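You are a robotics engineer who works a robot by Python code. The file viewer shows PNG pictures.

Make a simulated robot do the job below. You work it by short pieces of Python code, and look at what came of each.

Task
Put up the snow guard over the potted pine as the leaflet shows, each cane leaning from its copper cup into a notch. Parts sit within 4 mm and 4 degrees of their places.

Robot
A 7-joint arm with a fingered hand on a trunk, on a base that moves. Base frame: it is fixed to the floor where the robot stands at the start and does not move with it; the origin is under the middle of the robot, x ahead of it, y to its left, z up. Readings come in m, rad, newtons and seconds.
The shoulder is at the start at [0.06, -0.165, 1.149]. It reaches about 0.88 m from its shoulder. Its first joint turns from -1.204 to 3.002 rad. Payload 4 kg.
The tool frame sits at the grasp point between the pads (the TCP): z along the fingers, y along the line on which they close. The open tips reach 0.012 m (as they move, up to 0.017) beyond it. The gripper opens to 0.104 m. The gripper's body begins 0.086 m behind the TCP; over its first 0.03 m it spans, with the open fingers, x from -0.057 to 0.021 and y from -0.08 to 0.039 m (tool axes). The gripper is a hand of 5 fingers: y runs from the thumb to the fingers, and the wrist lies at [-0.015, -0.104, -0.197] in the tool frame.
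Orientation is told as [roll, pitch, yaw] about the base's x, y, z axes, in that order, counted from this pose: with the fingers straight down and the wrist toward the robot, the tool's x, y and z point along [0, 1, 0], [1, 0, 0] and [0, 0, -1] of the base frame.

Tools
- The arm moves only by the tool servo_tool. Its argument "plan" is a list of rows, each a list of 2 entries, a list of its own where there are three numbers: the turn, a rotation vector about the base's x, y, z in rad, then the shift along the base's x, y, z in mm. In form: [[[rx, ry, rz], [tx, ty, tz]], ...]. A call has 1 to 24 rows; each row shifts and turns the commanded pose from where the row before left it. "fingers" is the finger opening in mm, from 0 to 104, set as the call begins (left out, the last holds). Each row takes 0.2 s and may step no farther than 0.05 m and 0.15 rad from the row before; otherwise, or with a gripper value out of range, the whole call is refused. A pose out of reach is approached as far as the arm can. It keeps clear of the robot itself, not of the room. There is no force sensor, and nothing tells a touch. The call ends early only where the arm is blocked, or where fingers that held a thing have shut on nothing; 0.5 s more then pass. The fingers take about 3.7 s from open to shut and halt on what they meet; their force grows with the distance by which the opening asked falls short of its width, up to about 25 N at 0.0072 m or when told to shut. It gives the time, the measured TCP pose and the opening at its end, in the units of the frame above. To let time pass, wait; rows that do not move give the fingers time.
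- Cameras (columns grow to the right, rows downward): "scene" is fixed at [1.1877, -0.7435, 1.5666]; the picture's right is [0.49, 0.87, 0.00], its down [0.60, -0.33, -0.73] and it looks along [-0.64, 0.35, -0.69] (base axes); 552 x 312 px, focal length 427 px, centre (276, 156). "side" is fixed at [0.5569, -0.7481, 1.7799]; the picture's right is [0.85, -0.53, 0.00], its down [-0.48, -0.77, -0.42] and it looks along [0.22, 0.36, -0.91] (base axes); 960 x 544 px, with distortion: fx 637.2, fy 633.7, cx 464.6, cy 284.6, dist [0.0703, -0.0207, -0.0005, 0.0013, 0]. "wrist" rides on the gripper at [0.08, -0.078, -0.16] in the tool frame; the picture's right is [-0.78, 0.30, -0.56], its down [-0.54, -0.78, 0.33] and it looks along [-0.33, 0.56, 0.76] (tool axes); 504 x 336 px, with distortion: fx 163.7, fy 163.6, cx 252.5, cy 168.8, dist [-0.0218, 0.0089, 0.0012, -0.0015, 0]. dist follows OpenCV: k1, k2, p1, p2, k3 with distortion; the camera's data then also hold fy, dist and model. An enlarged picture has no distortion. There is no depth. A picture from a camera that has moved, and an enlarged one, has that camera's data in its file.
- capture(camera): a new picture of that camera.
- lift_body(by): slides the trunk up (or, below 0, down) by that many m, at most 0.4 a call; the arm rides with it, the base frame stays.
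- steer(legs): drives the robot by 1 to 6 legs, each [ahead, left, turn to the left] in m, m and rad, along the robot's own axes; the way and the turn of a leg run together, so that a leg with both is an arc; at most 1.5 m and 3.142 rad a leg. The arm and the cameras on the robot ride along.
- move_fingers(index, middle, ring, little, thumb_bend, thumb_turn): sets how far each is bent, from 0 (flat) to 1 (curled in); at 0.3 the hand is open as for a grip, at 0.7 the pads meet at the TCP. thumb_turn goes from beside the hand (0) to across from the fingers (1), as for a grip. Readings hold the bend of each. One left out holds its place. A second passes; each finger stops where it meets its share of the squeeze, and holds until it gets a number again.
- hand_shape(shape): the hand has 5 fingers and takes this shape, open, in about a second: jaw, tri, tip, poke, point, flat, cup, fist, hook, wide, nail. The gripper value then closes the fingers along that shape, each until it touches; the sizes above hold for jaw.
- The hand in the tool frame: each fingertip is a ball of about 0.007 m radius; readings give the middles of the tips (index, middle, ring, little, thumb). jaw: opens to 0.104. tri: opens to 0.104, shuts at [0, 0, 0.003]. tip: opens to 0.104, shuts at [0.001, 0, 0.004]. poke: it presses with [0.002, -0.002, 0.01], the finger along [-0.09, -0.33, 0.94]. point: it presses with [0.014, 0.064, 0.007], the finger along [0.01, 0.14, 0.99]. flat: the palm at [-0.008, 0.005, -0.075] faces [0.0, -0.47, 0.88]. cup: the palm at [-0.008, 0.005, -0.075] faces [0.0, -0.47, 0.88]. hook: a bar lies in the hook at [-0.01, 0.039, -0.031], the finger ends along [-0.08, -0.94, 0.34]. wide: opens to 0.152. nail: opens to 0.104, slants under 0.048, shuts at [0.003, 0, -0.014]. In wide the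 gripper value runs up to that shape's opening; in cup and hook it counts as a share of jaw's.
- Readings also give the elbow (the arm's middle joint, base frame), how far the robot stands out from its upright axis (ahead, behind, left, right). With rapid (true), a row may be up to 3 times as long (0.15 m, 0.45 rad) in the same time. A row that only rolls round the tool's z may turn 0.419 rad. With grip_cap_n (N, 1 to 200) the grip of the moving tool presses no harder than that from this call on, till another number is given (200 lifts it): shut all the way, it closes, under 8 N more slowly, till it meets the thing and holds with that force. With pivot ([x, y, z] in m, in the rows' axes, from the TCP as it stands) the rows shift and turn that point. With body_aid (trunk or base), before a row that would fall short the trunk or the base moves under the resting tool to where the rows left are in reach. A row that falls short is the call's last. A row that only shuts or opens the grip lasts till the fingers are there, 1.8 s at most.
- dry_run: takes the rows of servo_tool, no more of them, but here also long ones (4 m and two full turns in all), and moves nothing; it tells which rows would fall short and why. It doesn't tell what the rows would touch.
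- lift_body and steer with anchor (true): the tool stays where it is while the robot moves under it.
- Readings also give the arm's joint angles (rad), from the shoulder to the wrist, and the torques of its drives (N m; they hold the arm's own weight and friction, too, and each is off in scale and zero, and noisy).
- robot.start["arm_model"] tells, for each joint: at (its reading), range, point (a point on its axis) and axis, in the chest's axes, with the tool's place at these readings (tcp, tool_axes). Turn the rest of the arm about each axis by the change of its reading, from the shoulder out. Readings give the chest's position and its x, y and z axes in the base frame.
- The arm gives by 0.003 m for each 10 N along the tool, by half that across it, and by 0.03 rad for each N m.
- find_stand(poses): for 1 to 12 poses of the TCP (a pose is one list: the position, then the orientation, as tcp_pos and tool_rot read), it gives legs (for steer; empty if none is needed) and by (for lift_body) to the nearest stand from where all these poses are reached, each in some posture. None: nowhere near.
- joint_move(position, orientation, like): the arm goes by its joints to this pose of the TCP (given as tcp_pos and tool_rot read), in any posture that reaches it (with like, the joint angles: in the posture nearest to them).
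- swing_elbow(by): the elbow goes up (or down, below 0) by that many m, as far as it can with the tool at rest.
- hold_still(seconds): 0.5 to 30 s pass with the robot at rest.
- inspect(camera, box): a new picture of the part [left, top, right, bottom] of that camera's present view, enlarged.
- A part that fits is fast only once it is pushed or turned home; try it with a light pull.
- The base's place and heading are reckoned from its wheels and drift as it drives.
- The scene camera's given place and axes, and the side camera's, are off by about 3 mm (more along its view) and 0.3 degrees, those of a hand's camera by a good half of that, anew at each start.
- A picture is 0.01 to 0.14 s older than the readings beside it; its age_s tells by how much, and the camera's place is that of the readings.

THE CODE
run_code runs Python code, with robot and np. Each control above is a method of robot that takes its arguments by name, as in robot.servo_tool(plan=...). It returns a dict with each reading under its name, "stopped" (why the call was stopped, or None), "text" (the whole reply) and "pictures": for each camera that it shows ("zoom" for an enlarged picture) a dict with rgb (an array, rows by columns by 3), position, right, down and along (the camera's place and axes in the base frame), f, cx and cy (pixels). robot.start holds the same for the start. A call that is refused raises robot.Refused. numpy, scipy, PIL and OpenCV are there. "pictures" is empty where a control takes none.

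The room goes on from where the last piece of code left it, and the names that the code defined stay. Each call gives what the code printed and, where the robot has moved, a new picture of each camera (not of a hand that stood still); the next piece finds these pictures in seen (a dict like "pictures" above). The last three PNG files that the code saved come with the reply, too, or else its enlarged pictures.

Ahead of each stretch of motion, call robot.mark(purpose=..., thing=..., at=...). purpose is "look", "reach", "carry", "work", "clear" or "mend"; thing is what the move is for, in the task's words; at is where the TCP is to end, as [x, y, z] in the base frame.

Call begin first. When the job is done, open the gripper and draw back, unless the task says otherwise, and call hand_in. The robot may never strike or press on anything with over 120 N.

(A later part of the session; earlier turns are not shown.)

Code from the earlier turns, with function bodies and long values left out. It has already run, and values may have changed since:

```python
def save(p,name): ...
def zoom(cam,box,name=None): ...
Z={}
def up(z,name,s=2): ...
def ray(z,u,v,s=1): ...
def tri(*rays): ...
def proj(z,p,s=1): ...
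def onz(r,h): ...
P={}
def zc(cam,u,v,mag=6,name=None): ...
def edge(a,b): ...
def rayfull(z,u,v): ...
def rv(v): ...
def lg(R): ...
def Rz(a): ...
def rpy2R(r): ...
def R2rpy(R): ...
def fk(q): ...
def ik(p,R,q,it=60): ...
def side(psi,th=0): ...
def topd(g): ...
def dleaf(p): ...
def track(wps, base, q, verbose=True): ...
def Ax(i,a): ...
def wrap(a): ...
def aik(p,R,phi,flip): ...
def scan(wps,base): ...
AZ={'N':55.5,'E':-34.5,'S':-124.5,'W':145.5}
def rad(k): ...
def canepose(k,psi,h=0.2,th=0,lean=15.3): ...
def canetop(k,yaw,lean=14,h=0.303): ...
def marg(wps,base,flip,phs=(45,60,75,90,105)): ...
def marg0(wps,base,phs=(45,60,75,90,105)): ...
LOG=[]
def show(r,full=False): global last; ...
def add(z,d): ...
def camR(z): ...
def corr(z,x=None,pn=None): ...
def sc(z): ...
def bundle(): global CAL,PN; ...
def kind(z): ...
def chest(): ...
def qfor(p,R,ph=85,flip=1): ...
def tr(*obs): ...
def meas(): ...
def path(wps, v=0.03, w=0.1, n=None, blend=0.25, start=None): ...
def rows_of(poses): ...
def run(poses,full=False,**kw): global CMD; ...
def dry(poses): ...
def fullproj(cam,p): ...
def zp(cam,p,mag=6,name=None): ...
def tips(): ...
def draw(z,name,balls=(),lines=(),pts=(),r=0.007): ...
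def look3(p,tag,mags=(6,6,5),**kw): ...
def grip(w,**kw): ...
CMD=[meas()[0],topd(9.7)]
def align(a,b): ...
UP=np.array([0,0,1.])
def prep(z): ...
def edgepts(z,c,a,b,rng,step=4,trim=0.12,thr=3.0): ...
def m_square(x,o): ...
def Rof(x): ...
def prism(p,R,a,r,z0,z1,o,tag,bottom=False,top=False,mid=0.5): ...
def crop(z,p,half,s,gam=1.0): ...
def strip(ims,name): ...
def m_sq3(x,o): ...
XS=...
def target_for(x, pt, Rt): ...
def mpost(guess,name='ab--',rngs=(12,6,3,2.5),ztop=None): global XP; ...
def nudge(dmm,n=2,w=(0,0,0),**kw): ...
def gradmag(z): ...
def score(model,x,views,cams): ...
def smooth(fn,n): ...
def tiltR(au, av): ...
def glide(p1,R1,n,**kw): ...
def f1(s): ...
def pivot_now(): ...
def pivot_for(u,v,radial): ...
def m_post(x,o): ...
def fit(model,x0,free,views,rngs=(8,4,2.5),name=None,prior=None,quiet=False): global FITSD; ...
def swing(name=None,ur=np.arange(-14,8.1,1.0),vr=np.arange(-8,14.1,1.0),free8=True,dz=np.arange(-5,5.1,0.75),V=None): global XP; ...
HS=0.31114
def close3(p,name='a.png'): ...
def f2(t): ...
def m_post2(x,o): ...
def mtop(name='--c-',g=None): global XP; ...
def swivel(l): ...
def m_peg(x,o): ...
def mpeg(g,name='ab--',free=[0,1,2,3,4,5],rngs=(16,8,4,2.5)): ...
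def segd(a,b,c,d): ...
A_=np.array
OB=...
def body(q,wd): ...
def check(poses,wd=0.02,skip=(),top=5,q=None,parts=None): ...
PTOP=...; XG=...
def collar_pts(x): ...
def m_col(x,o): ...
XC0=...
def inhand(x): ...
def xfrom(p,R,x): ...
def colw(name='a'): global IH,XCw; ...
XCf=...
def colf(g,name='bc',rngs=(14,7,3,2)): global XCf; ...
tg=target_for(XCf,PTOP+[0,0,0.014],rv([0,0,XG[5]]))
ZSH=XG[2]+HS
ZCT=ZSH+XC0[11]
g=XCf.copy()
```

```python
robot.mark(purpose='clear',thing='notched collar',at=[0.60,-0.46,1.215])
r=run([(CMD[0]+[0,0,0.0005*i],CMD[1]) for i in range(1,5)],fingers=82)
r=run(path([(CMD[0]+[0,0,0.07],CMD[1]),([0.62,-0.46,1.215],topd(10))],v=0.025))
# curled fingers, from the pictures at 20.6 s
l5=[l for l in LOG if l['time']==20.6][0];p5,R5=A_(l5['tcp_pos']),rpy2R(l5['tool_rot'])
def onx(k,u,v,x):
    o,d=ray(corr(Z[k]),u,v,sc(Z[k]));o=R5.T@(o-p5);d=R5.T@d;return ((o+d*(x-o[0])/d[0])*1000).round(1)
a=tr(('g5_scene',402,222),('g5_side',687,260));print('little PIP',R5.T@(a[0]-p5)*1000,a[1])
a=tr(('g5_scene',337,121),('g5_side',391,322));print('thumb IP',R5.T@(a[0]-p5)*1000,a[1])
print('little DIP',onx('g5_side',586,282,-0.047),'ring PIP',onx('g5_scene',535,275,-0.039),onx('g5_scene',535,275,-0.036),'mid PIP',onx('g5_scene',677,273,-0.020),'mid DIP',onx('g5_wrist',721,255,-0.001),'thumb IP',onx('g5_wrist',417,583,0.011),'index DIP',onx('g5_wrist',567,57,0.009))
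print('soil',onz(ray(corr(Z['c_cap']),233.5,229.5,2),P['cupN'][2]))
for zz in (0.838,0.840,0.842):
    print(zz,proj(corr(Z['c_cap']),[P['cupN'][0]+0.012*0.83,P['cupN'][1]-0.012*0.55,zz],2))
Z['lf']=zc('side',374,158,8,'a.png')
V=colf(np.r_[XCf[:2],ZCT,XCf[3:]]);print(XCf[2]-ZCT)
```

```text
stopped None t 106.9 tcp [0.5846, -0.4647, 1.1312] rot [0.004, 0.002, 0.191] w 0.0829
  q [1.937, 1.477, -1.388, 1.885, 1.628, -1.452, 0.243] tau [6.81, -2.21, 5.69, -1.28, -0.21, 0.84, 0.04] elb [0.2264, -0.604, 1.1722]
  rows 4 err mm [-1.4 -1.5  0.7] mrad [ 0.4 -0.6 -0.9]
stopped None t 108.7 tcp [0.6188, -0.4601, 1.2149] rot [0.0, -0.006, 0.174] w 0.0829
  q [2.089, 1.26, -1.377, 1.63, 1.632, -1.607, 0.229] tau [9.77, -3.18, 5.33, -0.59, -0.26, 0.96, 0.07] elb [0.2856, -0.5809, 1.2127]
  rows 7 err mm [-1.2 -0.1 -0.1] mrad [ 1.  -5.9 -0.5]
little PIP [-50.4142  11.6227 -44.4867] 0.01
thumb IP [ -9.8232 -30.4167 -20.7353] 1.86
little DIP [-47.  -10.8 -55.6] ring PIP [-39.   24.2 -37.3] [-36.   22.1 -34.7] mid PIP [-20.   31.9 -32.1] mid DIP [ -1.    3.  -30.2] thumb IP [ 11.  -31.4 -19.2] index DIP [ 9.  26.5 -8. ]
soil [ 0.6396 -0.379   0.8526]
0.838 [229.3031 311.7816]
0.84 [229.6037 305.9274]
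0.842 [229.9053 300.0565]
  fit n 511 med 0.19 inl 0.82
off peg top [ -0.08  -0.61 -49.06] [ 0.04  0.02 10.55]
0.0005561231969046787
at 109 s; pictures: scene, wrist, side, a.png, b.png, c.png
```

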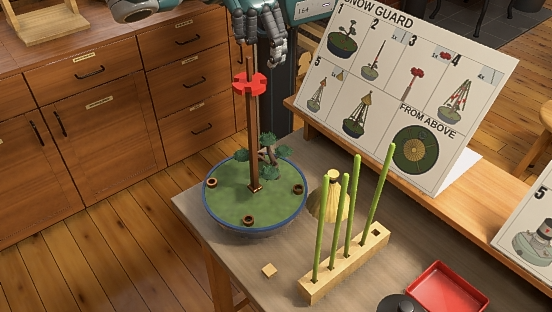

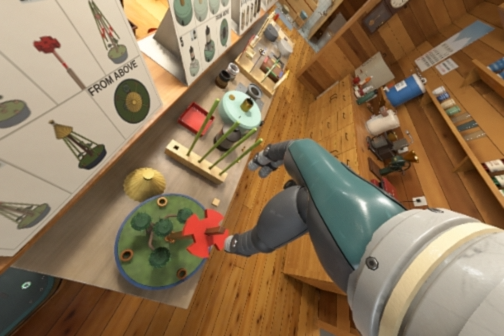

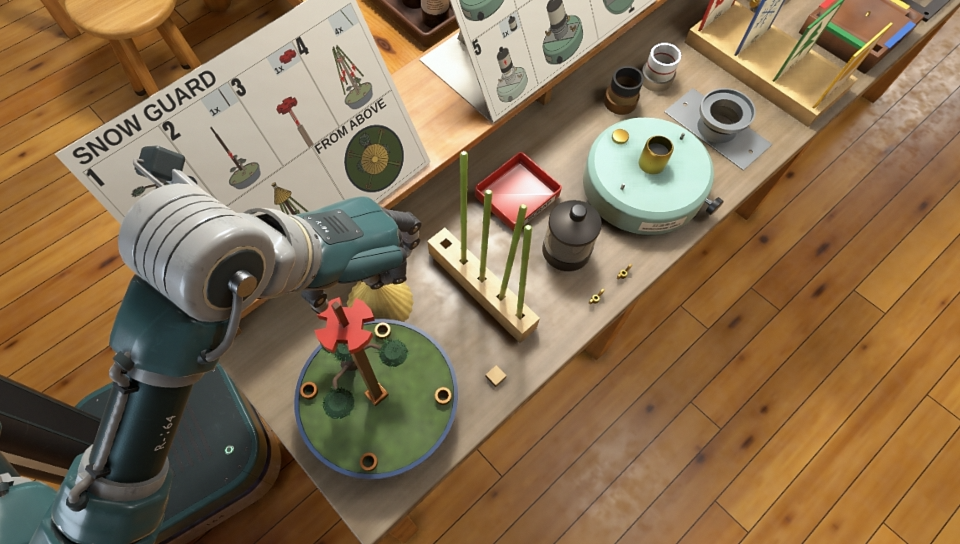

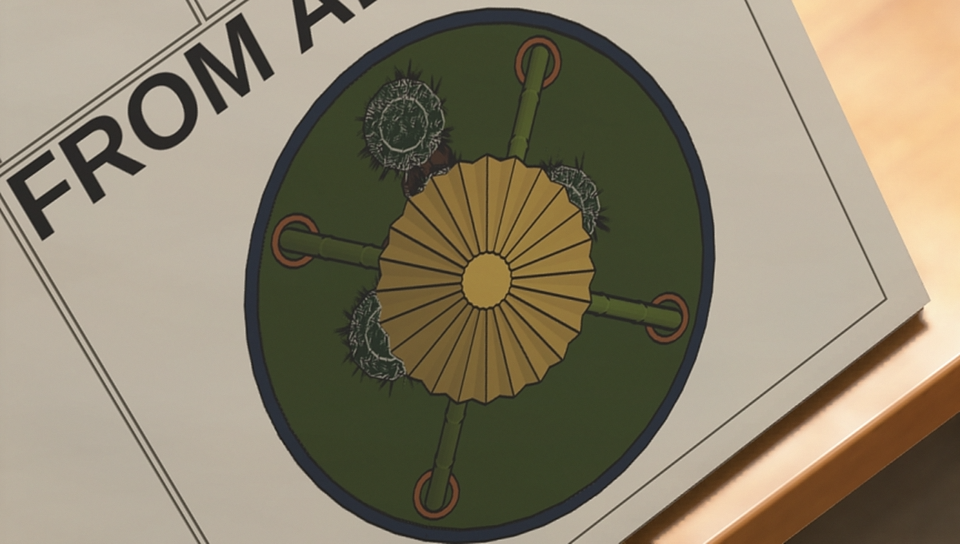

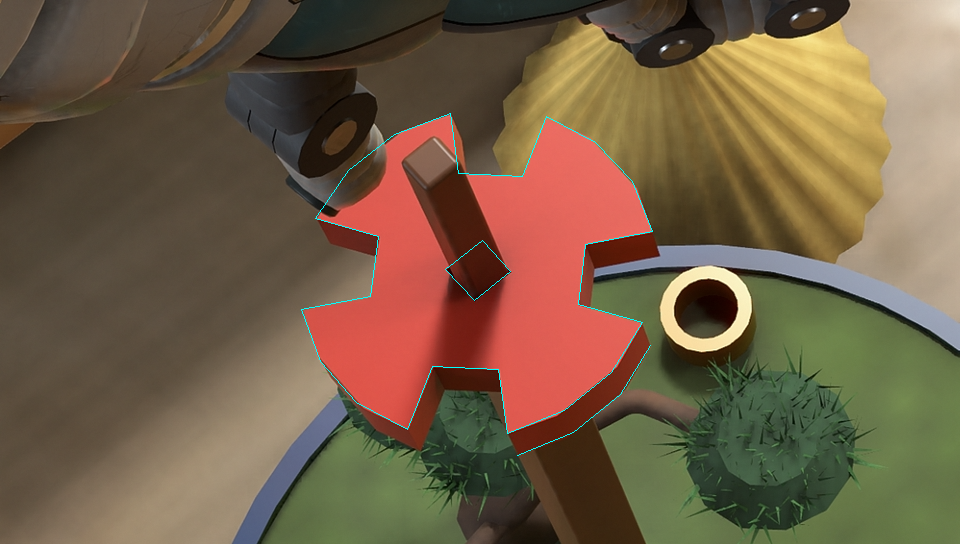

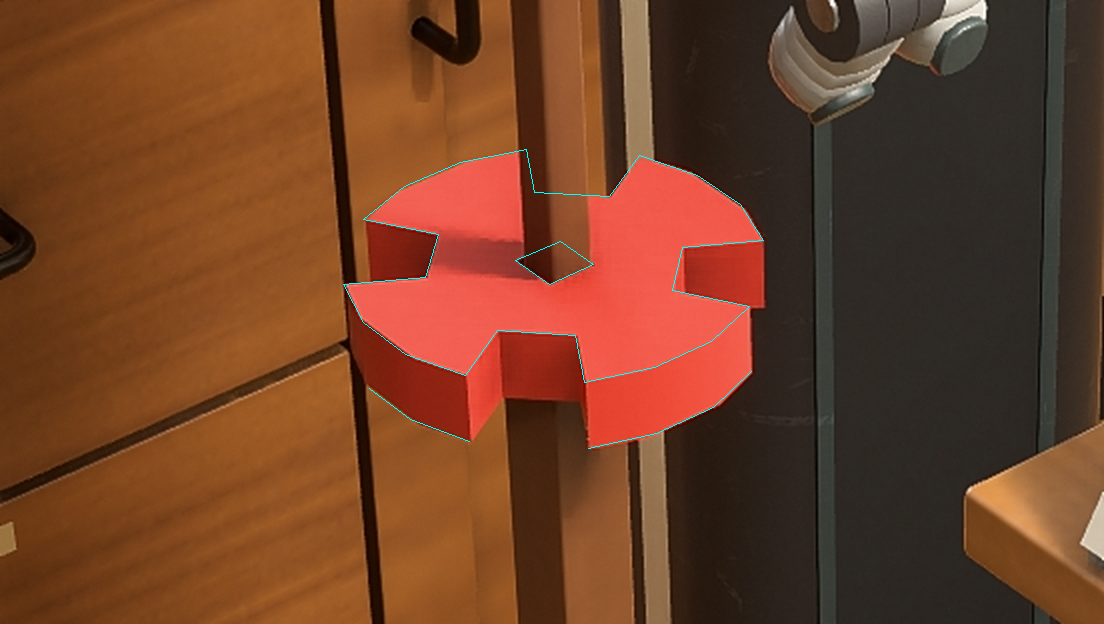

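```python
C=np.r_[XS[:2],0];ZSOIL=0.841;LC=0.320
CUP={k:P['cup'+k] for k in 'NESW'}
for k in 'NESW':
    d=CUP[k]-XS[:3];AZ[k]=np.degrees(np.arctan2(d[1],d[0]));print(k,round(AZ[k],2),round(np.linalg.norm(d[:2])*1000,2))
COLC=XCf[:3].copy()
def cane_line(k,short=0.0,fo=0.0025):
    f=np.r_[CUP[k][:2],ZSOIL+0.0007]+rad(k)*fo;n=COLC+rad(k)*(0.0190+0.00517+short);d=(n-f)/np.linalg.norm(n-f);return f,d
def fingers(open_):
    o=1 if open_ else 0
    L=[((0.5,-10-8*o,2.5),(0.5,-24-6*o,-19),8.5),((-3,-24-6*o,-19),(4,-24-6*o,-19),9.5),((0.5,-24-6*o,-19),(2,-40,-55),11),
       ((1,10.5+7*o,4),(1.5,20+6*o,-7.5),7.8),((1.5,20+6*o,-7.5),(3,38+4*o,-26),9.3),
       ((-9,3,-30),(-12,32,-32),9.3),((-9,3,-30),(-9,-4,-47),8),((-27,-3,-40),(-30,23,-36),9.3),((-27,-3,-40),(-25,-7,-55),8),((-40,-10,-54),(-43,11,-44),9)]
    return [(A_(a)/1000,A_(b)/1000,r/1000) for a,b,r in L]
def fclear(p,R,placed):
    obs=[(COLC,np.r_[COLC[:2],PTOP[2]-0.003],0.005)]
    for k in placed: f,d=cane_line(k);obs.append((f+d*0.25,f+d*(LC-0.004),0.005))
    return min(segd(p+R@a,p+R@b,c,e)-r-r2 for o in (0,1) for a,b,r in fingers(o) for c,e,r2 in obs)
SG=0.0098
def place_pose(k,yaw,beta,gam,short):
    f,d=cane_line(k,short);R=topd(yaw)@rv([0,np.radians(-beta),0])@rv([np.radians(gam),0,0])
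    return f+d*(LC-SG)-R@[0.0007,0,0.0033],R,d
for k,placed,yaws in [('N','',(-20,-5,10,20)),('W','N',(55,70,85,100)),('S','NW',(-35,-25,-15)),('E','NWS',(45,55))]:
    for yaw in yaws:
        s='%s %4d '%(k,yaw)
        for beta in (-10,0,10,20,30):
            p,R,d=place_pose(k,yaw,beta,0,0.006);dl=R.T@d;g0=np.degrees(np.arctan2(dl[1],-dl[2]))
            gam=np.sign(g0)*max(abs(g0)-4,0);p,R,d=place_pose(k,yaw,beta,gam,0.006);dl=R.T@d
            m=[qfor(p,R,ph) for ph in (65,85)]
            s+='| b%3d clr%5.1f m %.2f %.2f rel %3.0f %2.0f'%(beta,fclear(p,R,placed)*1000,m[0][1],m[1][1],np.degrees(np.arctan2(dl[0],-dl[2])),np.degrees(np.arcsin(dl[1])))
        print(s)
```

```text
N 55.32 99.79
E -34.67 99.98
S -124.71 100.03
W 145.4 99.92
N  -20 | b-10 clr -5.0 m 0.35 0.55 rel  -4 -4| b  0 clr -5.6 m 0.19 0.48 rel -14 -4| b 10 clr -0.1 m 0.04 0.32 rel -24 -4| b 20 clr  7.2 m -0.11 0.16 rel -34 -3| b 30 clr 13.5 m -0.23 0.01 rel -44 -3
N   -5 | b-10 clr -0.5 m 0.51 0.58 rel  -2 -4| b  0 clr -2.6 m 0.39 0.54 rel -12 -4| b 10 clr  0.3 m 0.26 0.49 rel -22 -4| b 20 clr  6.1 m 0.14 0.42 rel -32 -3| b 30 clr 10.2 m 0.03 0.29 rel -42 -3
N   10 | b-10 clr -0.2 m 0.61 0.65 rel  -0 -4| b  0 clr  1.7 m 0.55 0.57 rel -10 -4| b 10 clr  1.7 m 0.48 0.49 rel -20 -4| b 20 clr  5.1 m 0.41 0.41 rel -30 -3| b 30 clr  5.0 m 0.32 0.32 rel -39 -3
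N   20 | b-10 clr -4.6 m 0.64 0.71 rel   2 -4| b  0 clr -1.5 m 0.62 0.62 rel  -8 -4| b 10 clr  1.7 m 0.53 0.53 rel -18 -4| b 20 clr  2.3 m 0.42 0.42 rel -28 -4| b 30 clr  1.8 m 0.32 0.32 rel -37 -3
W   55 | b-10 clr -6.6 m 0.29 0.49 rel  -4  0| b  0 clr -7.0 m 0.38 0.59 rel -14  0| b 10 clr -0.8 m 0.46 0.69 rel -24  0| b 20 clr  6.7 m 0.55 0.57 rel -34  0| b 30 clr 14.4 m 0.45 0.45 rel -44  0
W   70 | b-10 clr -5.0 m 0.15 0.33 rel  -3 -4| b  0 clr -5.5 m 0.27 0.47 rel -13 -4| b 10 clr  0.1 m 0.39 0.56 rel -23 -4| b 20 clr  7.3 m 0.51 0.62 rel -33 -3| b 30 clr 13.5 m 0.56 0.56 rel -43 -3
W   85 | b-10 clr -0.4 m 0.03 0.18 rel  -2 -4| b  0 clr -2.4 m 0.15 0.32 rel -12 -4| b 10 clr  0.5 m 0.28 0.42 rel -22 -4| b 20 clr  6.3 m 0.42 0.42 rel -32 -3| b 30 clr 10.3 m 0.56 0.41 rel -42 -3
W  100 | b-10 clr -0.2 m -0.12 0.02 rel   0 -4| b  0 clr  1.8 m 0.00 0.15 rel -10 -4| b 10 clr  1.9 m 0.13 0.29 rel -20 -4| b 20 clr  5.3 m 0.26 0.30 rel -29 -3| b 30 clr  5.1 m 0.38 0.25 rel -39 -3
S  -35 | b-10 clr 14.4 m 0.27 0.49 rel  24 -0| b  0 clr 14.1 m 0.09 0.38 rel  14 -0| b 10 clr 12.4 m -0.07 0.21 rel   4 -0| b 20 clr  8.7 m -0.22 0.04 rel  -6 -0| b 30 clr  2.9 m -0.35 -0.11 rel -16 -0
S  -25 | b-10 clr 14.6 m 0.37 0.53 rel  24  2| b  0 clr 14.7 m 0.21 0.50 rel  14  2| b 10 clr 14.6 m 0.05 0.33 rel   4  2| b 20 clr 10.6 m -0.10 0.17 rel  -6  2| b 30 clr  3.5 m -0.24 0.01 rel -16  2
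S  -15 | b-10 clr 12.7 m 0.43 0.59 rel  23  4| b  0 clr 12.9 m 0.30 0.55 rel  13  4| b 10 clr 11.4 m 0.16 0.45 rel   3  4| b 20 clr  9.8 m 0.02 0.30 rel  -7  4| b 30 clr  3.7 m -0.12 0.15 rel -17  4
E   45 | b-10 clr 11.4 m 0.33 0.47 rel  24 -3| b  0 clr 10.6 m 0.41 0.63 rel  14 -3| b 10 clr  9.2 m 0.49 0.74 rel   4 -3| b 20 clr  5.6 m 0.56 0.70 rel  -6 -3| b 30 clr  1.9 m 0.57 0.57 rel -16 -3
E   55 | b-10 clr 14.5 m 0.24 0.41 rel  24 -0| b  0 clr 13.4 m 0.34 0.54 rel  14 -0| b 10 clr 11.5 m 0.45 0.68 rel   4 -0| b 20 clr  8.6 m 0.55 0.77 rel  -6 -0| b 30 clr  2.8 m 0.63 0.63 rel -16 -0
at 109 s; pictures: none, as the robot has not moved
```

```python
OB['collar']=(COLC-[0,0,0.006],COLC-[0,0,0.0061],0.033)
P['c1b']=(P['c1h_E']+P['c1h_S'])/2+0.006*A_([-0.174,0.985,0])
def cane_axis(i):
    d=P['c%dtop'%i]-P['c%db'%i];return d/np.linalg.norm(d)
def pick_pose(i,yaw,rel):
    d=cane_axis(i);R=align(UP,d)@topd(yaw)@rv([0,np.radians(rel),0])
    return P['c%dtop'%i]-d*SG-R@[0.0007,0,0.0033],R,d
def final_pose(k,yaw,beta,short):
    p,R,d=place_pose(k,yaw,beta,0,short);dl=R.T@d;g0=np.degrees(np.arctan2(dl[1],-dl[2]))
    return place_pose(k,yaw,beta,np.sign(g0)*max(abs(g0)-3,0),short)
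pg,Rg,d=pick_pose(1,20,-32);print(pg,np.degrees(np.arctan2((Rg.T@d)[0],-(Rg.T@d)[2])))
psA=path([(pg+d*0.075+[-0.02,-0.01,0],Rg),(pg+d*0.03,Rg),(pg,Rg)],v=0.024,blend=0.5)
qq=check(psA,0.022,skip=('c1',))
pN,RN,dN=final_pose('N',-2,20,0.006)
check(path([(pg+d*0.09,Rg),(pN+rad('N')*0.05+[0,0,0.05],RN),(pN,RN)],start=(pg,Rg)),0.01,skip=('c1','post','collar'),q=qq)
t=dry(psA)
if 'every row' in t:
    robot.mark(purpose='reach',thing='cane',at=[float(v) for v in pg])
    show(robot.hand_shape(shape='tip'))
    r=run(psA,1,fingers=22)
    look3(meas()[0],'n1',mags=(6,6,6),balls=tips()[[0,4]],pts=[P['c1top']])
    p,R=meas();print('cane grip point in tool',R.T@(P['c1top']-d*SG-p)*1000)
```

```text
[ 0.8244 -0.3192  1.0982] -31.999999999999993
rows 15 margin (0.41, 6, 0) q end [ 1.86  0.66 -1.64  1.4   1.06 -1.3   0.22] elbow [ 0.451 -0.459  1.225]
[((0.018, 0), ('thumb', 'post')), ((0.036, 14), ('fore', 'post')), ((0.044, 0), ('thumb', 'collar')), ((0.045, 13), ('thumb', 'c2')), ((0.049, 0), ('index', 'post'))]
rows 15 margin (0.33, 6, 10) q end [ 2.07  1.34 -1.52  2.1   1.21 -1.61  0.57] elbow [ 0.267 -0.591  1.196]
[((0.047, 0), ('thumb', 'c2')), ((0.062, 0), ('index', 'c2')), ((0.081, 0), ('knuck', 'c2')), ((0.082, 0), ('thenar', 'c2')), ((0.092, 0), ('thumb', 'c3'))]
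15 every row is in reach
stopped None t 109.6 tcp [0.6188, -0.46, 1.2148] rot [0.0, -0.008, 0.176] w 0.0974
  q [2.089, 1.26, -1.377, 1.632, 1.632, -1.606, 0.229] tau [9.36, -3.08, 5.16, -0.94, -0.15, 0.84, 0.04] elb [0.2856, -0.5809, 1.2127]
stopped None t 113.1 tcp [0.8248, -0.3187, 1.0982] rot [-0.593, 0.035, 0.354] w 0.0225
  q [1.845, 0.667, -1.623, 1.415, 1.044, -1.314, 0.229] tau [17.82, 1.74, 6.19, -0.76, -0.73, 0.64, 0.08] elb [0.4482, -0.4589, 1.2243]
  tips [[-0.0001, 0.0177, 0.0036], [-0.0094, -0.0036, -0.047], [-0.0246, -0.0064, -0.0547], [-0.0368, -0.0092, -0.0613], [-0.0008, -0.0194, 0.0025]] bend [0.61, 0.93, 0.95, 0.96, 0.62, 1.0] base [0.1196, -0.0983, -0.002] chest [0.1243, -0.1027, 1.1488] [[1.0, -0.0018, -0.0033], [0.0018, 1.0, 0.0026], [0.0033, -0.0026, 1.0]]
  rows 15 err mm [ 0.4  0.5 -0. ] mrad [-3.3 -2.3  5.6]
cane grip point in tool [ 0.4711 -0.5899  3.4276]
at 113 s; pictures: scene, wrist, side, a.png, b.png, c.png
```

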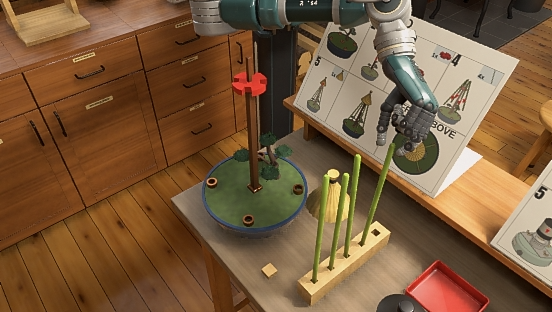

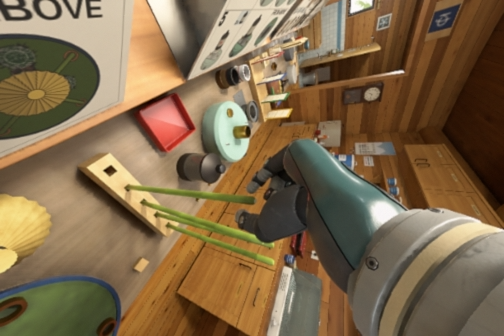

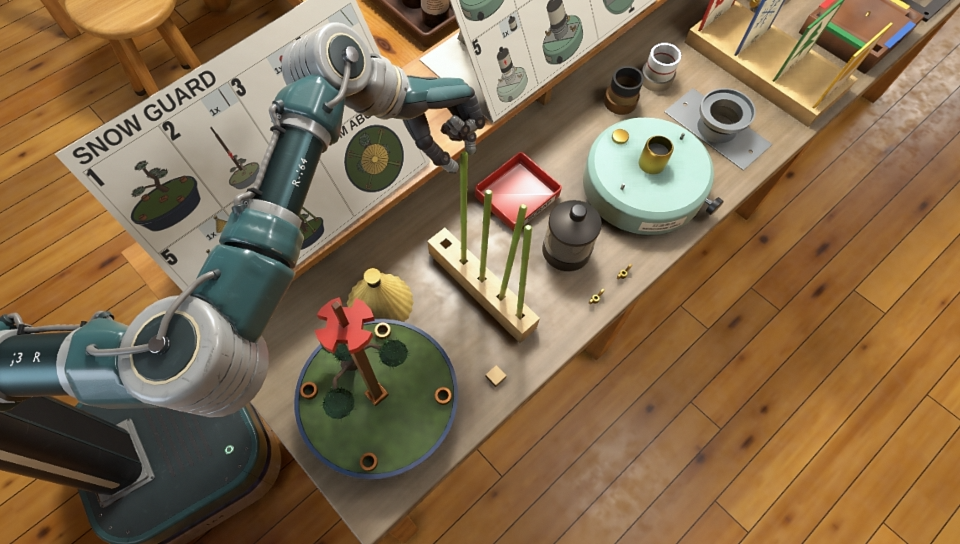

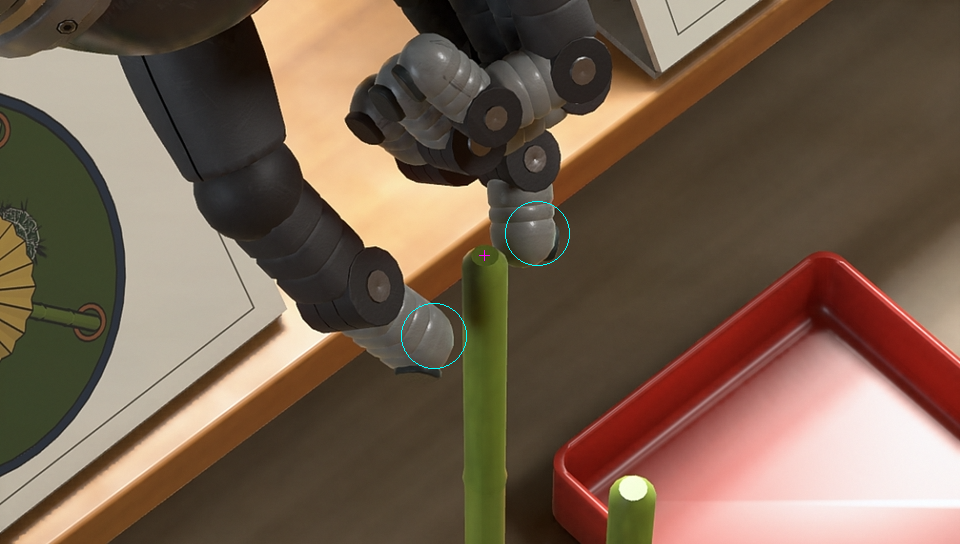

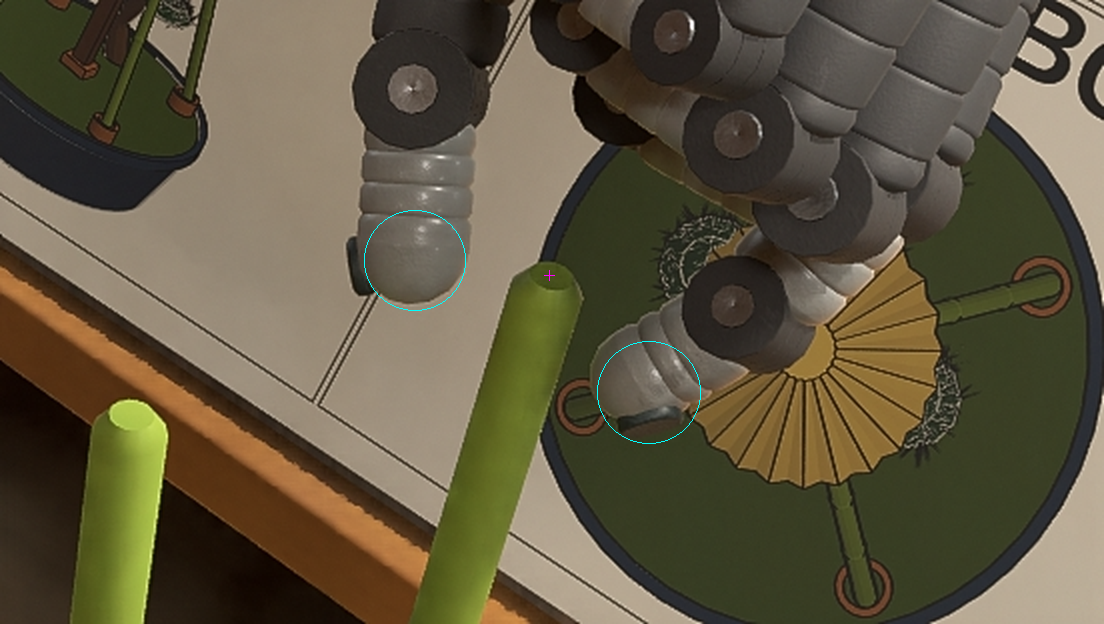

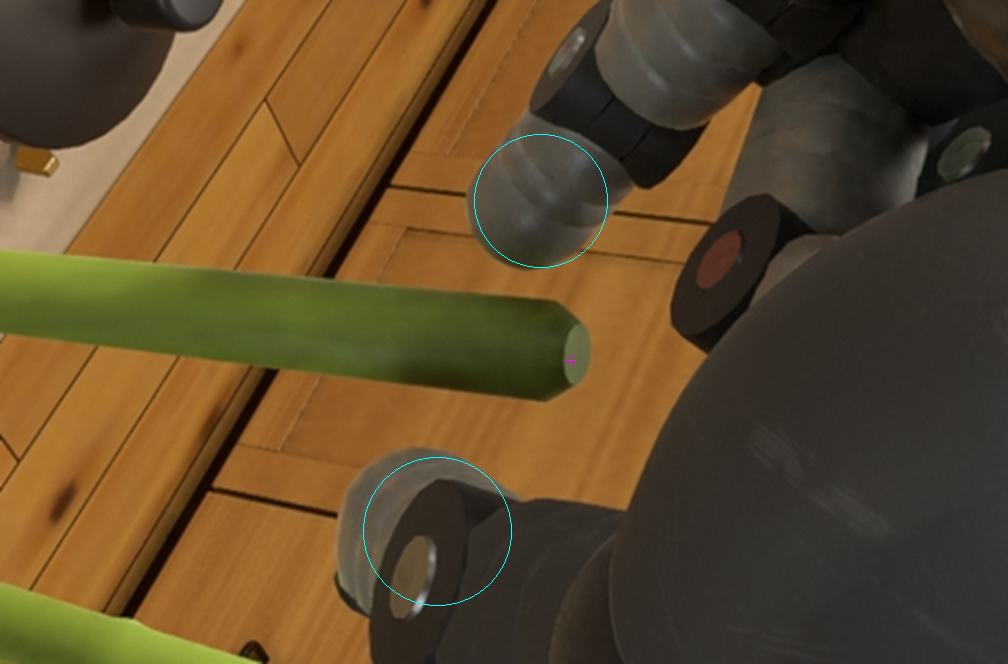

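```python
def pinch_off(tag,i,ix,th):
    a,ea=tr((tag+'_side',*ix[0]),(tag+'_scene',*ix[1]));b,eb=tr((tag+'_side',*th[0]),(tag+'_scene',*th[1]))
    p,R=meas();d=cane_axis(i);y=R[:,1];l=np.cross(y,-d);l/=np.linalg.norm(l);T=P['c%dtop'%i]
    print('index tool',(R.T@(a-p)*1000).round(1),ea,'thumb tool',(R.T@(b-p)*1000).round(1),eb)
    for n,q in (('index',a),('thumb',b)): print(n,'lateral %.1f along y %.1f below top %.1f'%((q-T)@l*1000,(q-T)@y*1000,-(q-T)@d*1000))
    return (a+b)/2,l,y,d
m,l,y,d=pinch_off('n1',1,((524,234),(641,379)),((420,337),(414,252)))
```

```text
index tool [ 1.7 15.6  2.5] 0.49 thumb tool [  2.1 -20.8   1.9] 0.12
index lateral 1.5 along y 16.1 below top 9.7
thumb lateral 2.2 along y -20.3 below top 9.4
at 113 s; pictures: none, as the robot has not moved
```

```python
r=nudge(-2.1*l+2.1*y-0.6*d,n=2)
look3(P['c1top']-d*0.007,'n2',mags=(9,9,0))
```

```text
stopped None t 113.8 tcp [0.8249, -0.32, 1.0986] rot [-0.593, 0.035, 0.354] w 0.0225
  q [1.845, 0.665, -1.621, 1.405, 1.045, -1.312, 0.223] tau [17.63, 0.91, 6.17, -1.34, -0.7, 0.59, 0.04] elb [0.4482, -0.4589, 1.2243]
  rows 2 err mm [-2.1  0.4  1. ] mrad [-3.3 -2.3  5.6]
at 114 s; pictures: scene, wrist, side, a.png, b.png
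```

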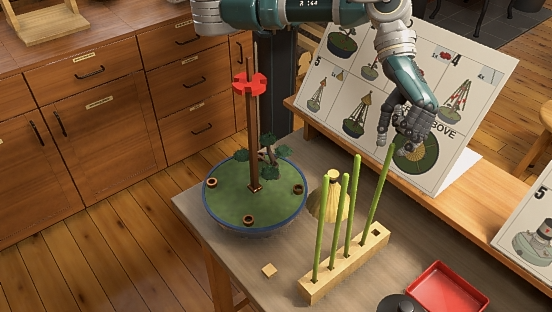

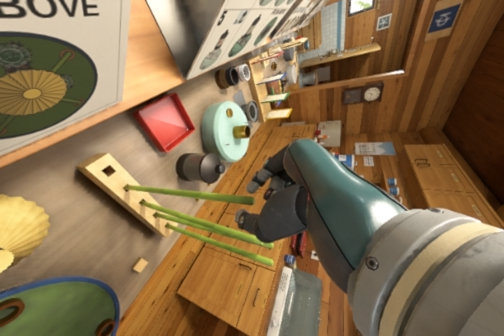

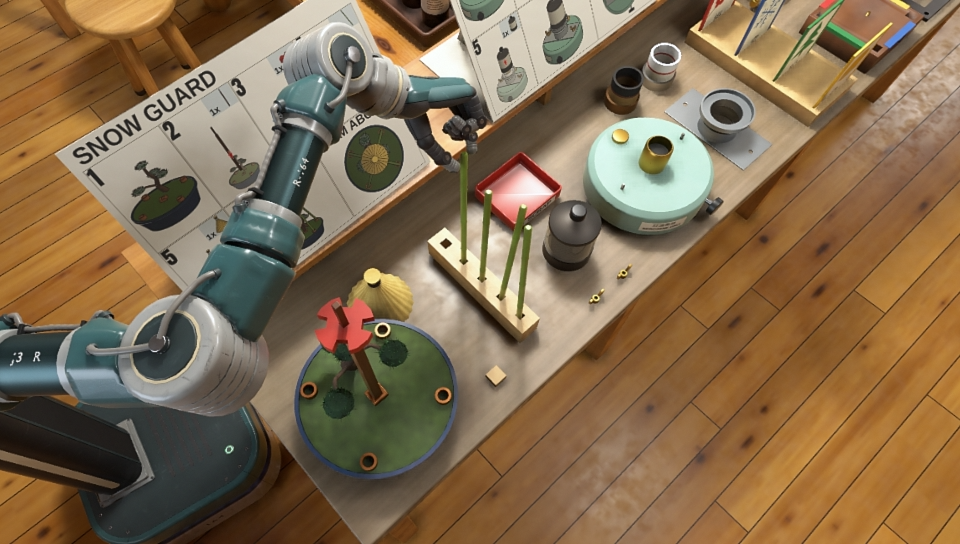

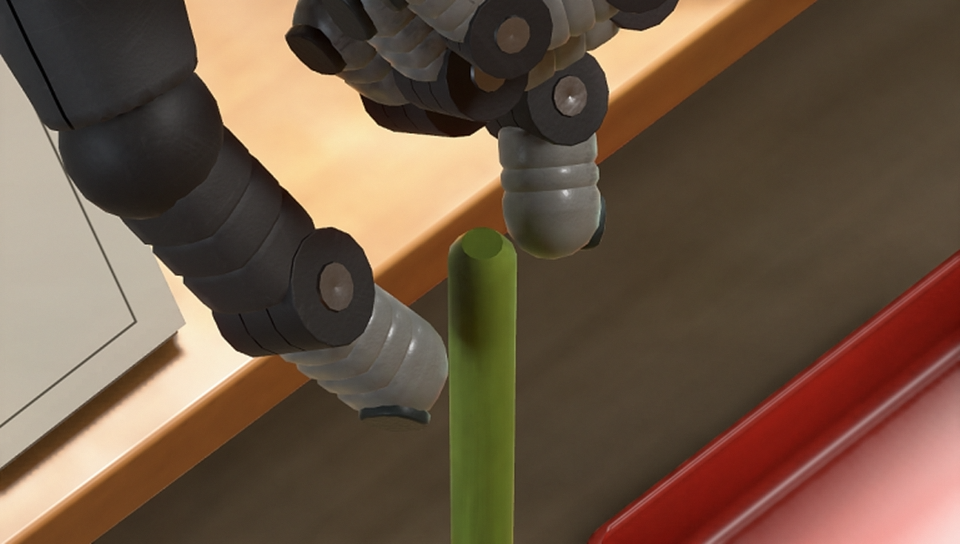

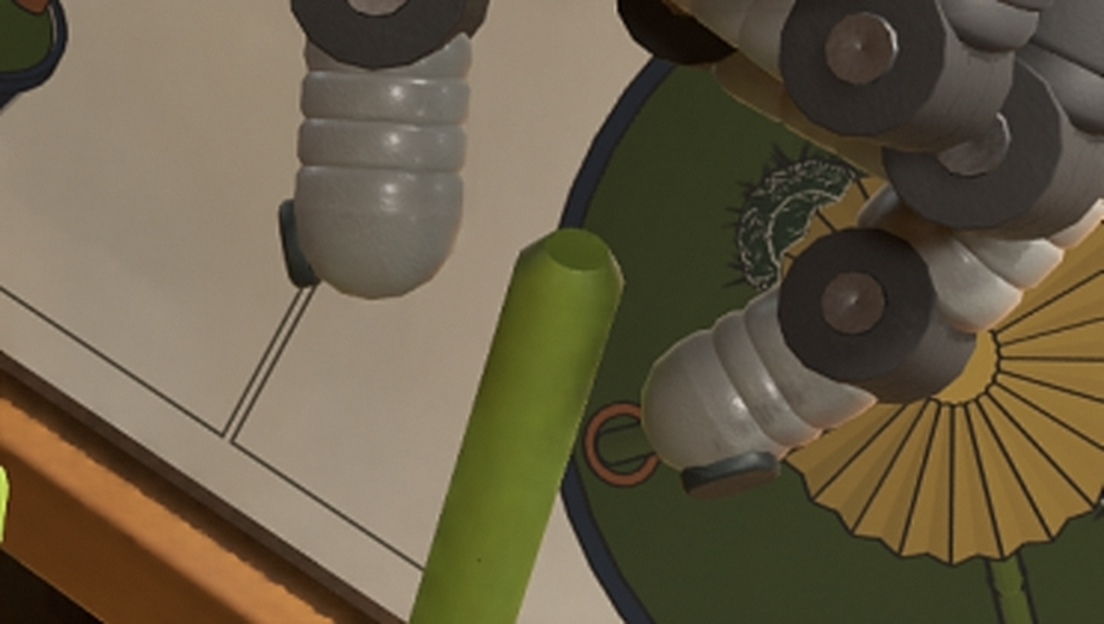

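```python
m,l,y,d=pinch_off('n2',1,((551,211),(712,402)),((396,366),(379,217)))
if abs((m-P['c1top'])@l)<0.0012:
    r=grip(0,grip_cap_n=4)
    look3(P['c1top']-d*0.007,'n3',mags=(9,9,6))
```

```text
index tool [ 1.1 16.3  2. ] 0.08 thumb tool [  1.9 -19.6   1.6] 0.53
index lateral 0.1 along y 16.5 below top 8.6
thumb lateral 0.9 along y -19.4 below top 8.7
stopped None t 115.3 tcp [0.8249, -0.32, 1.0986] rot [-0.593, 0.035, 0.354] w 0.0081
  q [1.845, 0.665, -1.621, 1.405, 1.045, -1.312, 0.223] tau [17.94, 1.68, 6.21, -1.02, -0.72, 0.58, 0.07] elb [0.4482, -0.4589, 1.2243]
  tips [[0.0011, 0.01, 0.0043], [-0.0084, -0.0035, -0.0513], [-0.0247, -0.007, -0.0601], [-0.0355, -0.0087, -0.0646], [0.0003, -0.0098, 0.0025]] bend [0.67, 0.96, 0.98, 0.99, 0.67, 1.0] base [0.1196, -0.0983, -0.002] chest [0.1242, -0.1026, 1.1488] [[1.0, -0.0018, -0.0032], [0.0018, 1.0, 0.0026], [0.0032, -0.0026, 1.0]]
  rows 1 err mm [-2.1  0.4  1. ] mrad [-3.3 -2.3  5.6]
at 115 s; pictures: scene, wrist, side, a.png, b.png, c.png
```

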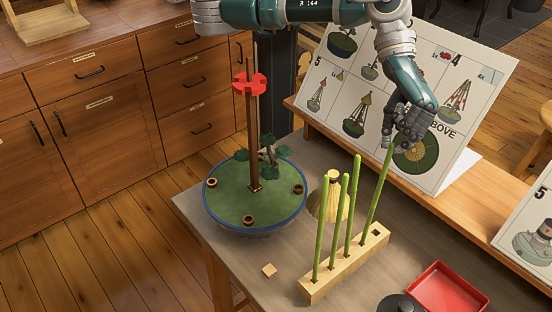

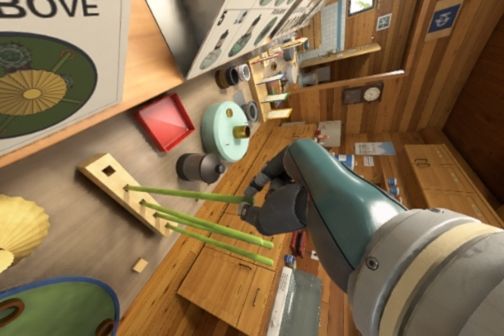

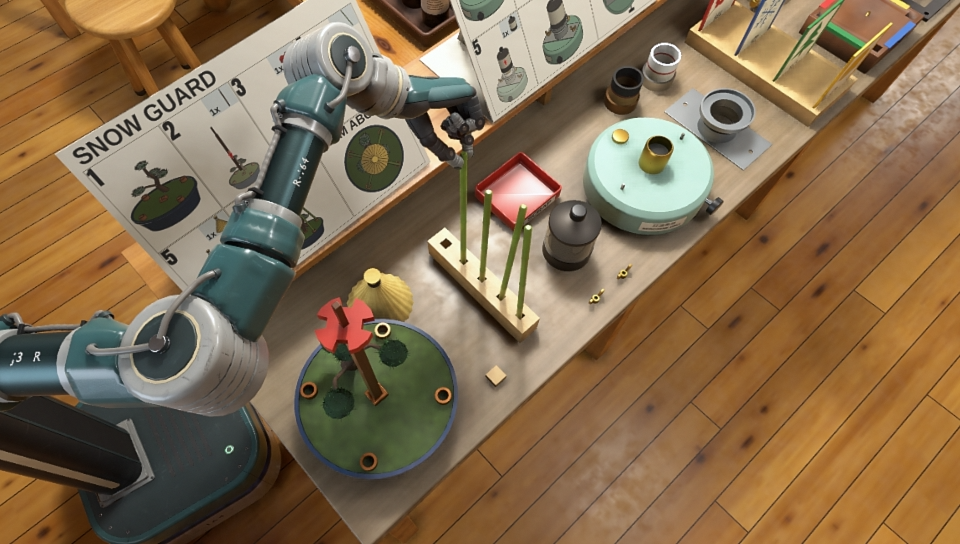

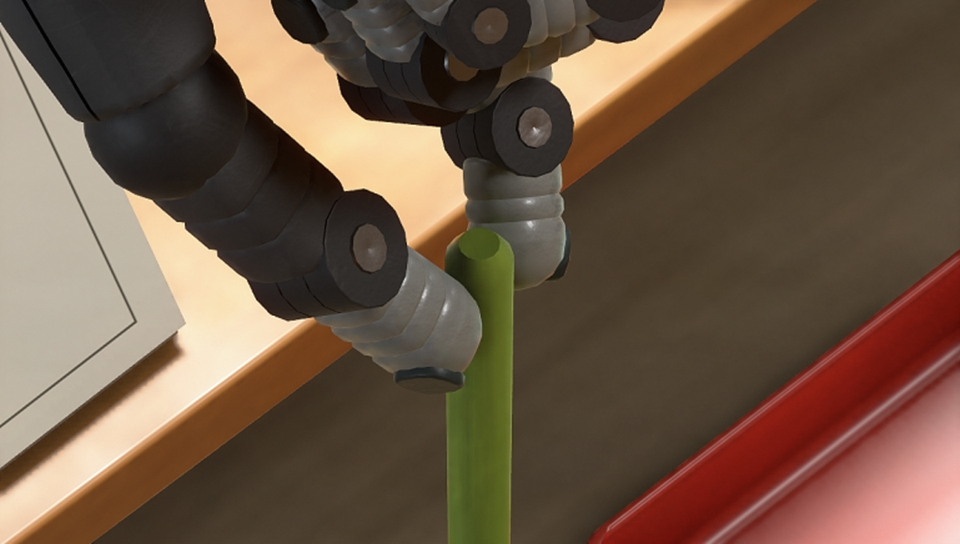

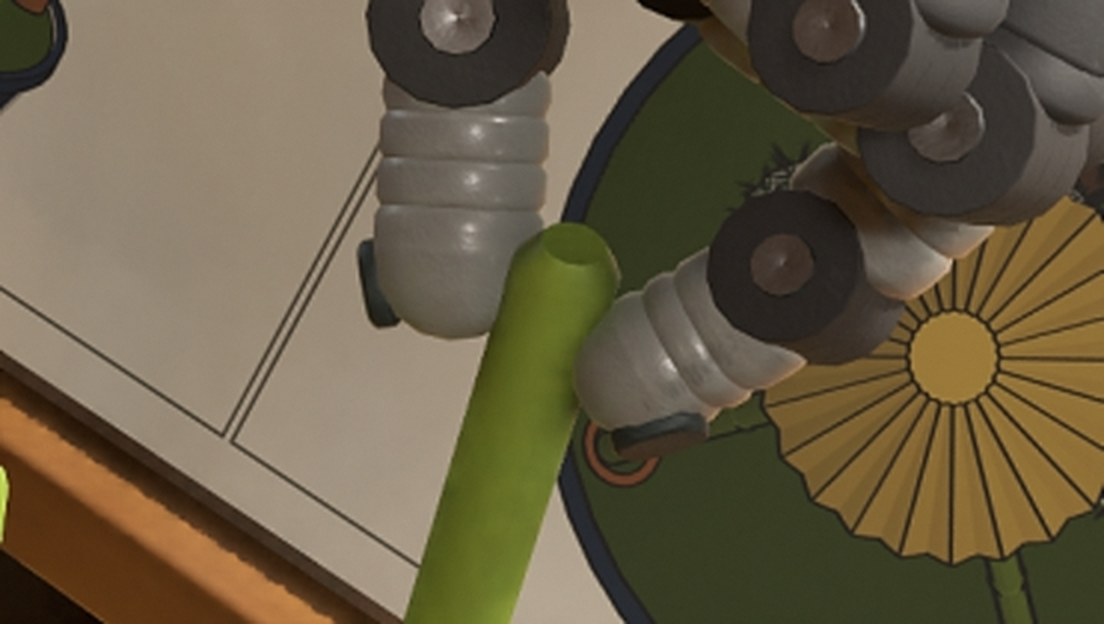

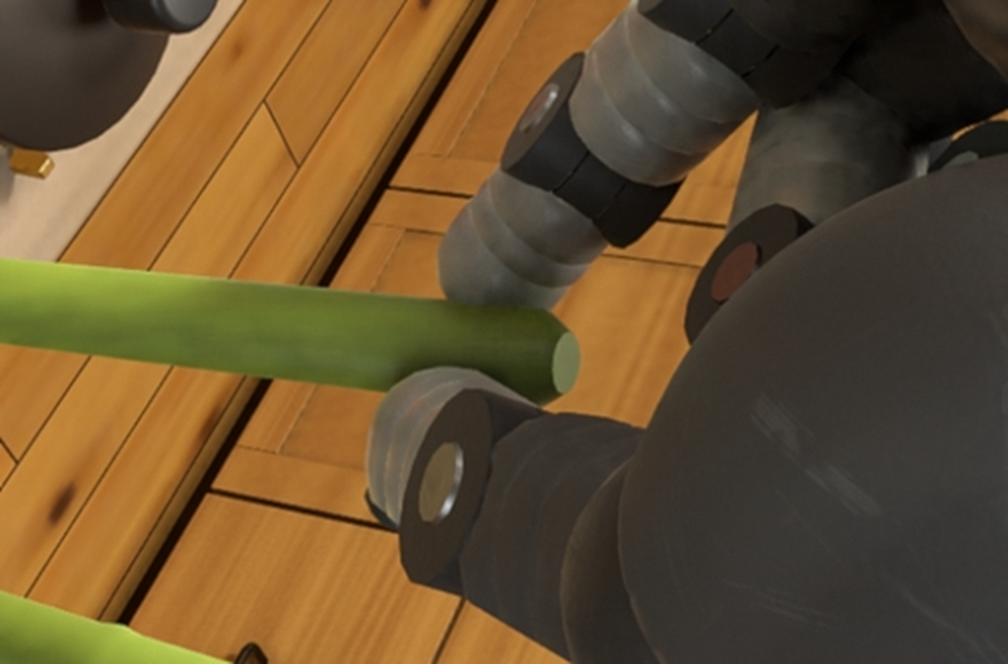

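```python
robot.mark(purpose='carry',thing='cane',at=[float(v) for v in pN])
p,R=meas();TOPT=R.T@(P['c1top']-p);DT=R.T@d;print(TOPT*1000,DT)
Rv=align(d,UP)@CMD[1]
pl=np.r_[P['c1b'][:2],P['c1top'][2]+0.024]-Rv@TOPT
r=glide(pl,Rv,8,full=True)
Z['n4']=zp('wrist',meas()[0],6,'a.png')
```

```text
[-3.4997 -0.2075 -5.2416] [-0.5334  0.0012 -0.8459]
stopped None t 117.1 tcp [0.8169, -0.3305, 1.1226] rot [-0.555, 0.0, 0.353] w 0.0062
  q [1.887, 0.714, -1.609, 1.429, 1.093, -1.304, 0.209] tau [17.4, 0.71, 6.43, -0.91, -0.6, 0.61, 0.09] elb [0.4358, -0.4721, 1.2333]
  tips [[0.0011, 0.01, 0.0043], [-0.0083, -0.0044, -0.0551], [-0.0249, -0.0055, -0.0623], [-0.0355, -0.007, -0.0676], [0.0003, -0.0098, 0.0025]] bend [0.67, 0.98, 1.0, 1.0, 0.69, 1.0] base [0.1196, -0.0983, -0.002] chest [0.124, -0.1029, 1.1488] [[1.0, -0.0018, -0.003], [0.0018, 1.0, 0.0028], [0.003, -0.0028, 1.0]]
  rows 8 err mm [-1.6  0.7 -0. ] mrad [3.3 1.2 3.9]
at 117 s; pictures: scene, wrist, side, a.png
```

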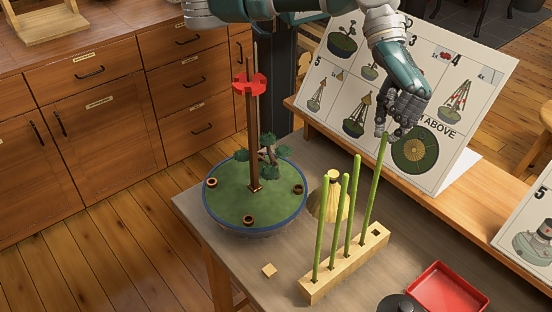

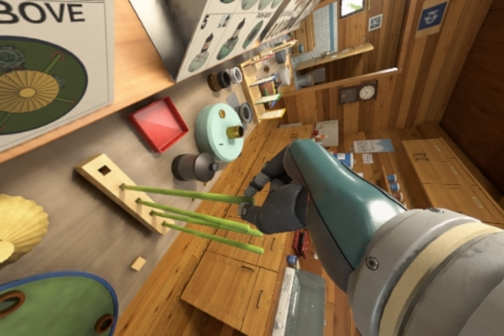

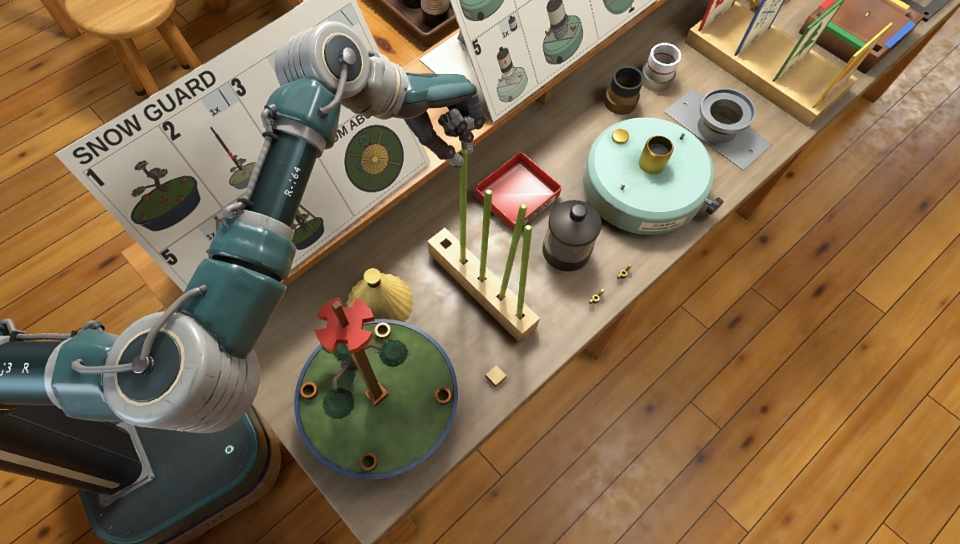

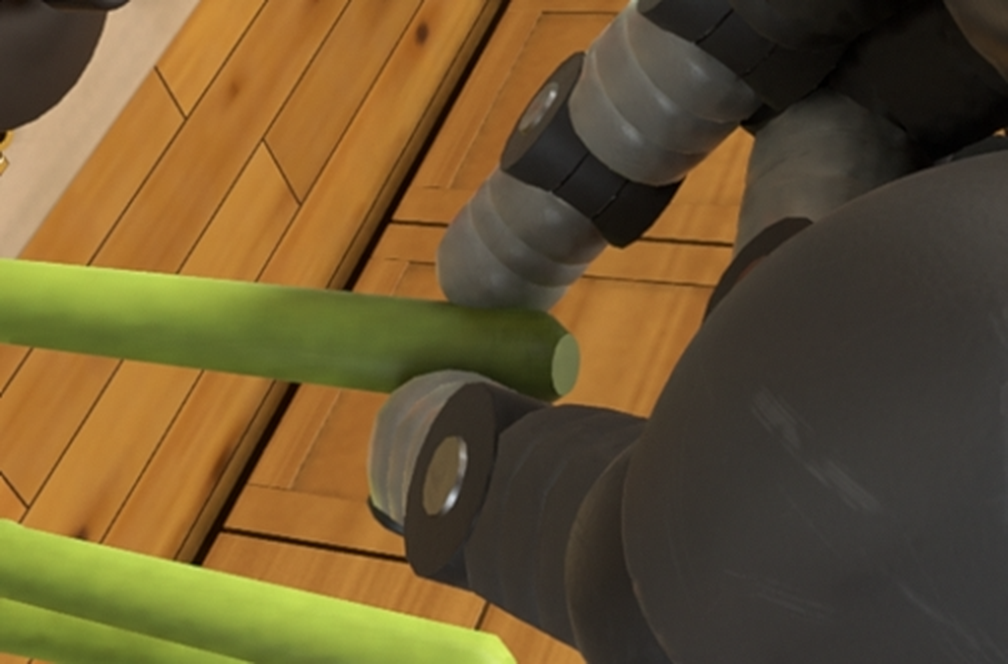

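```python
def unit(v): return np.array(v,float)/np.linalg.norm(v)
def hang(R,k=0.75): return unit(UP+k*(R@DT-UP))
def byfoot(f,R,d=None): return (A_(f)+(hang(R) if d is None else d)*LC-R@TOPT,R)
def m_cane(x,o):
    # x: foot xyz, tilt x, tilt y, (unused), length
    d=rv([x[3],x[4],0])@UP;n=unit(np.cross(d,o-x[:3]));E={}
    for s in (-1,1): E['s',s]=(x[:3]+d*0.005+n*s*0.005,x[:3]+d*(x[6]-0.005)+n*s*0.005,1)
    return E
def mcane(f0,top=None,name='ab--',span=24,step=2):
    global XK
    if top is None: p,R=meas();top=p+R@TOPT+CORR
    f0=A_(f0);d0=unit(top-f0)
    V=[zp('side',f0+d0*0.025,8),zp('scene',f0+d0*0.025,6),zp('side',f0+d0*0.2,7),zp('scene',top-d0*0.03,6)];cams=[corr(z) for z in V]
    def G(a,b):
        d=top-f0-[a/1000,b/1000,0];d[2]=np.sqrt(LC**2-d[:2]@d[:2]);return np.r_[top-d,lg(align(UP,d/LC))[:2],0,LC]
    rr=np.arange(-span,span+0.1,step)
    g=G(*max(((a,b) for a in rr for b in rr),key=lambda ab:score(m_cane,G(*ab),V[:2],cams[:2])))
    XK=fit(m_cane,g,[0,1,3,4],V,rngs=(14,8,4,2.5),name=name,prior=np.r_[[0.002]*3,0.01,0.01,1,1])
    d=rv([XK[3],XK[4],0])@UP;print('top vs reading',((XK[:3]+d*LC-top+CORR)*1000).round(1))
    return XK[:3].copy(),d,V
def rel(k,f,d):
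    r_=rad(k);t_=np.cross(UP,r_);o=f-CUP[k];n=f+d*(COLC[2]-f[2])/d[2]-COLC
    print(k,'foot radial %.1f tang %.1f over soil %.1f | lean %.2f side %.2f | at collar: short %.1f tang %.1f'%(o@r_*1000,o@t_*1000,(f[2]-ZSOIL)*1000,np.degrees(np.arcsin(-d@r_)),np.degrees(np.arcsin(d@t_)),(n@r_-0.02417)*1000,n@t_*1000))
CORR=A_([-0.002,0.001,0])
fN=CUP['N']+[0,0,0.011]
psA=path([byfoot(np.r_[P['c1b'][:2],0.875],Rv),byfoot([0.76,-0.365,0.89],rv(lg(RN@Rv.T)*0.35)@Rv),byfoot(fN+[0.012,0.004,0.012],RN),byfoot(fN,RN)],v=0.02,blend=0.45)
check(psA,0.01,skip=('c1',));t=dry(psA)
if 'every row' in t:
    r=run(psA,1)
    f,d,V=mcane(fN);rel('N',f,d)
    Z['n5']=zp('wrist',meas()[0],6,'c.png')
```

```text
rows 17 margin (0.36, 6, 15) q end [ 2.09  1.25 -1.5   2.01  1.22 -1.64  0.55] elbow [ 0.292 -0.58   1.213]
[((0.014, 16), ('thumb', 'collar')), ((0.018, 16), ('thumb', 'post')), ((0.032, 16), ('index', 'collar')), ((0.036, 16), ('thenar', 'post')), ((0.04, 0), ('thumb', 'c2'))]
17 every row is in reach
stopped None t 121.0 tcp [0.6181, -0.4282, 1.1736] rot [-0.357, -0.101, 0.009] w 0.0045
  q [2.079, 1.234, -1.485, 2.014, 1.218, -1.655, 0.56] tau [9.34, -2.01, 5.35, -1.85, -0.75, 0.52, 0.1] elb [0.2935, -0.5764, 1.2157]
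  tips [[0.0011, 0.01, 0.0043], [-0.008, -0.0028, -0.0549], [-0.0249, -0.0055, -0.0623], [-0.0371, -0.007, -0.0678], [0.0009, -0.0094, 0.0035]] bend [0.66, 0.98, 1.0, 1.0, 0.68, 1.0] base [0.1196, -0.0983, -0.002] chest [0.122, -0.1038, 1.1479] [[1.0, -0.0018, -0.0017], [0.0018, 1.0, 0.0035], [0.0017, -0.0035, 1.0]]
  rows 17 err mm [ 0.2 -0.1  1. ] mrad [-6.2 -3.9  7.8]
  fit n 477 med 0.68 inl 0.61
top vs reading [-1.9  0.  -0.3]
N foot radial -1.6 tang 3.1 over soil 23.2 | lean 9.70 side -2.16 | at collar: short 28.6 tang -7.6
at 121 s; pictures: scene, wrist, side, a.png, b.png, c.png
```

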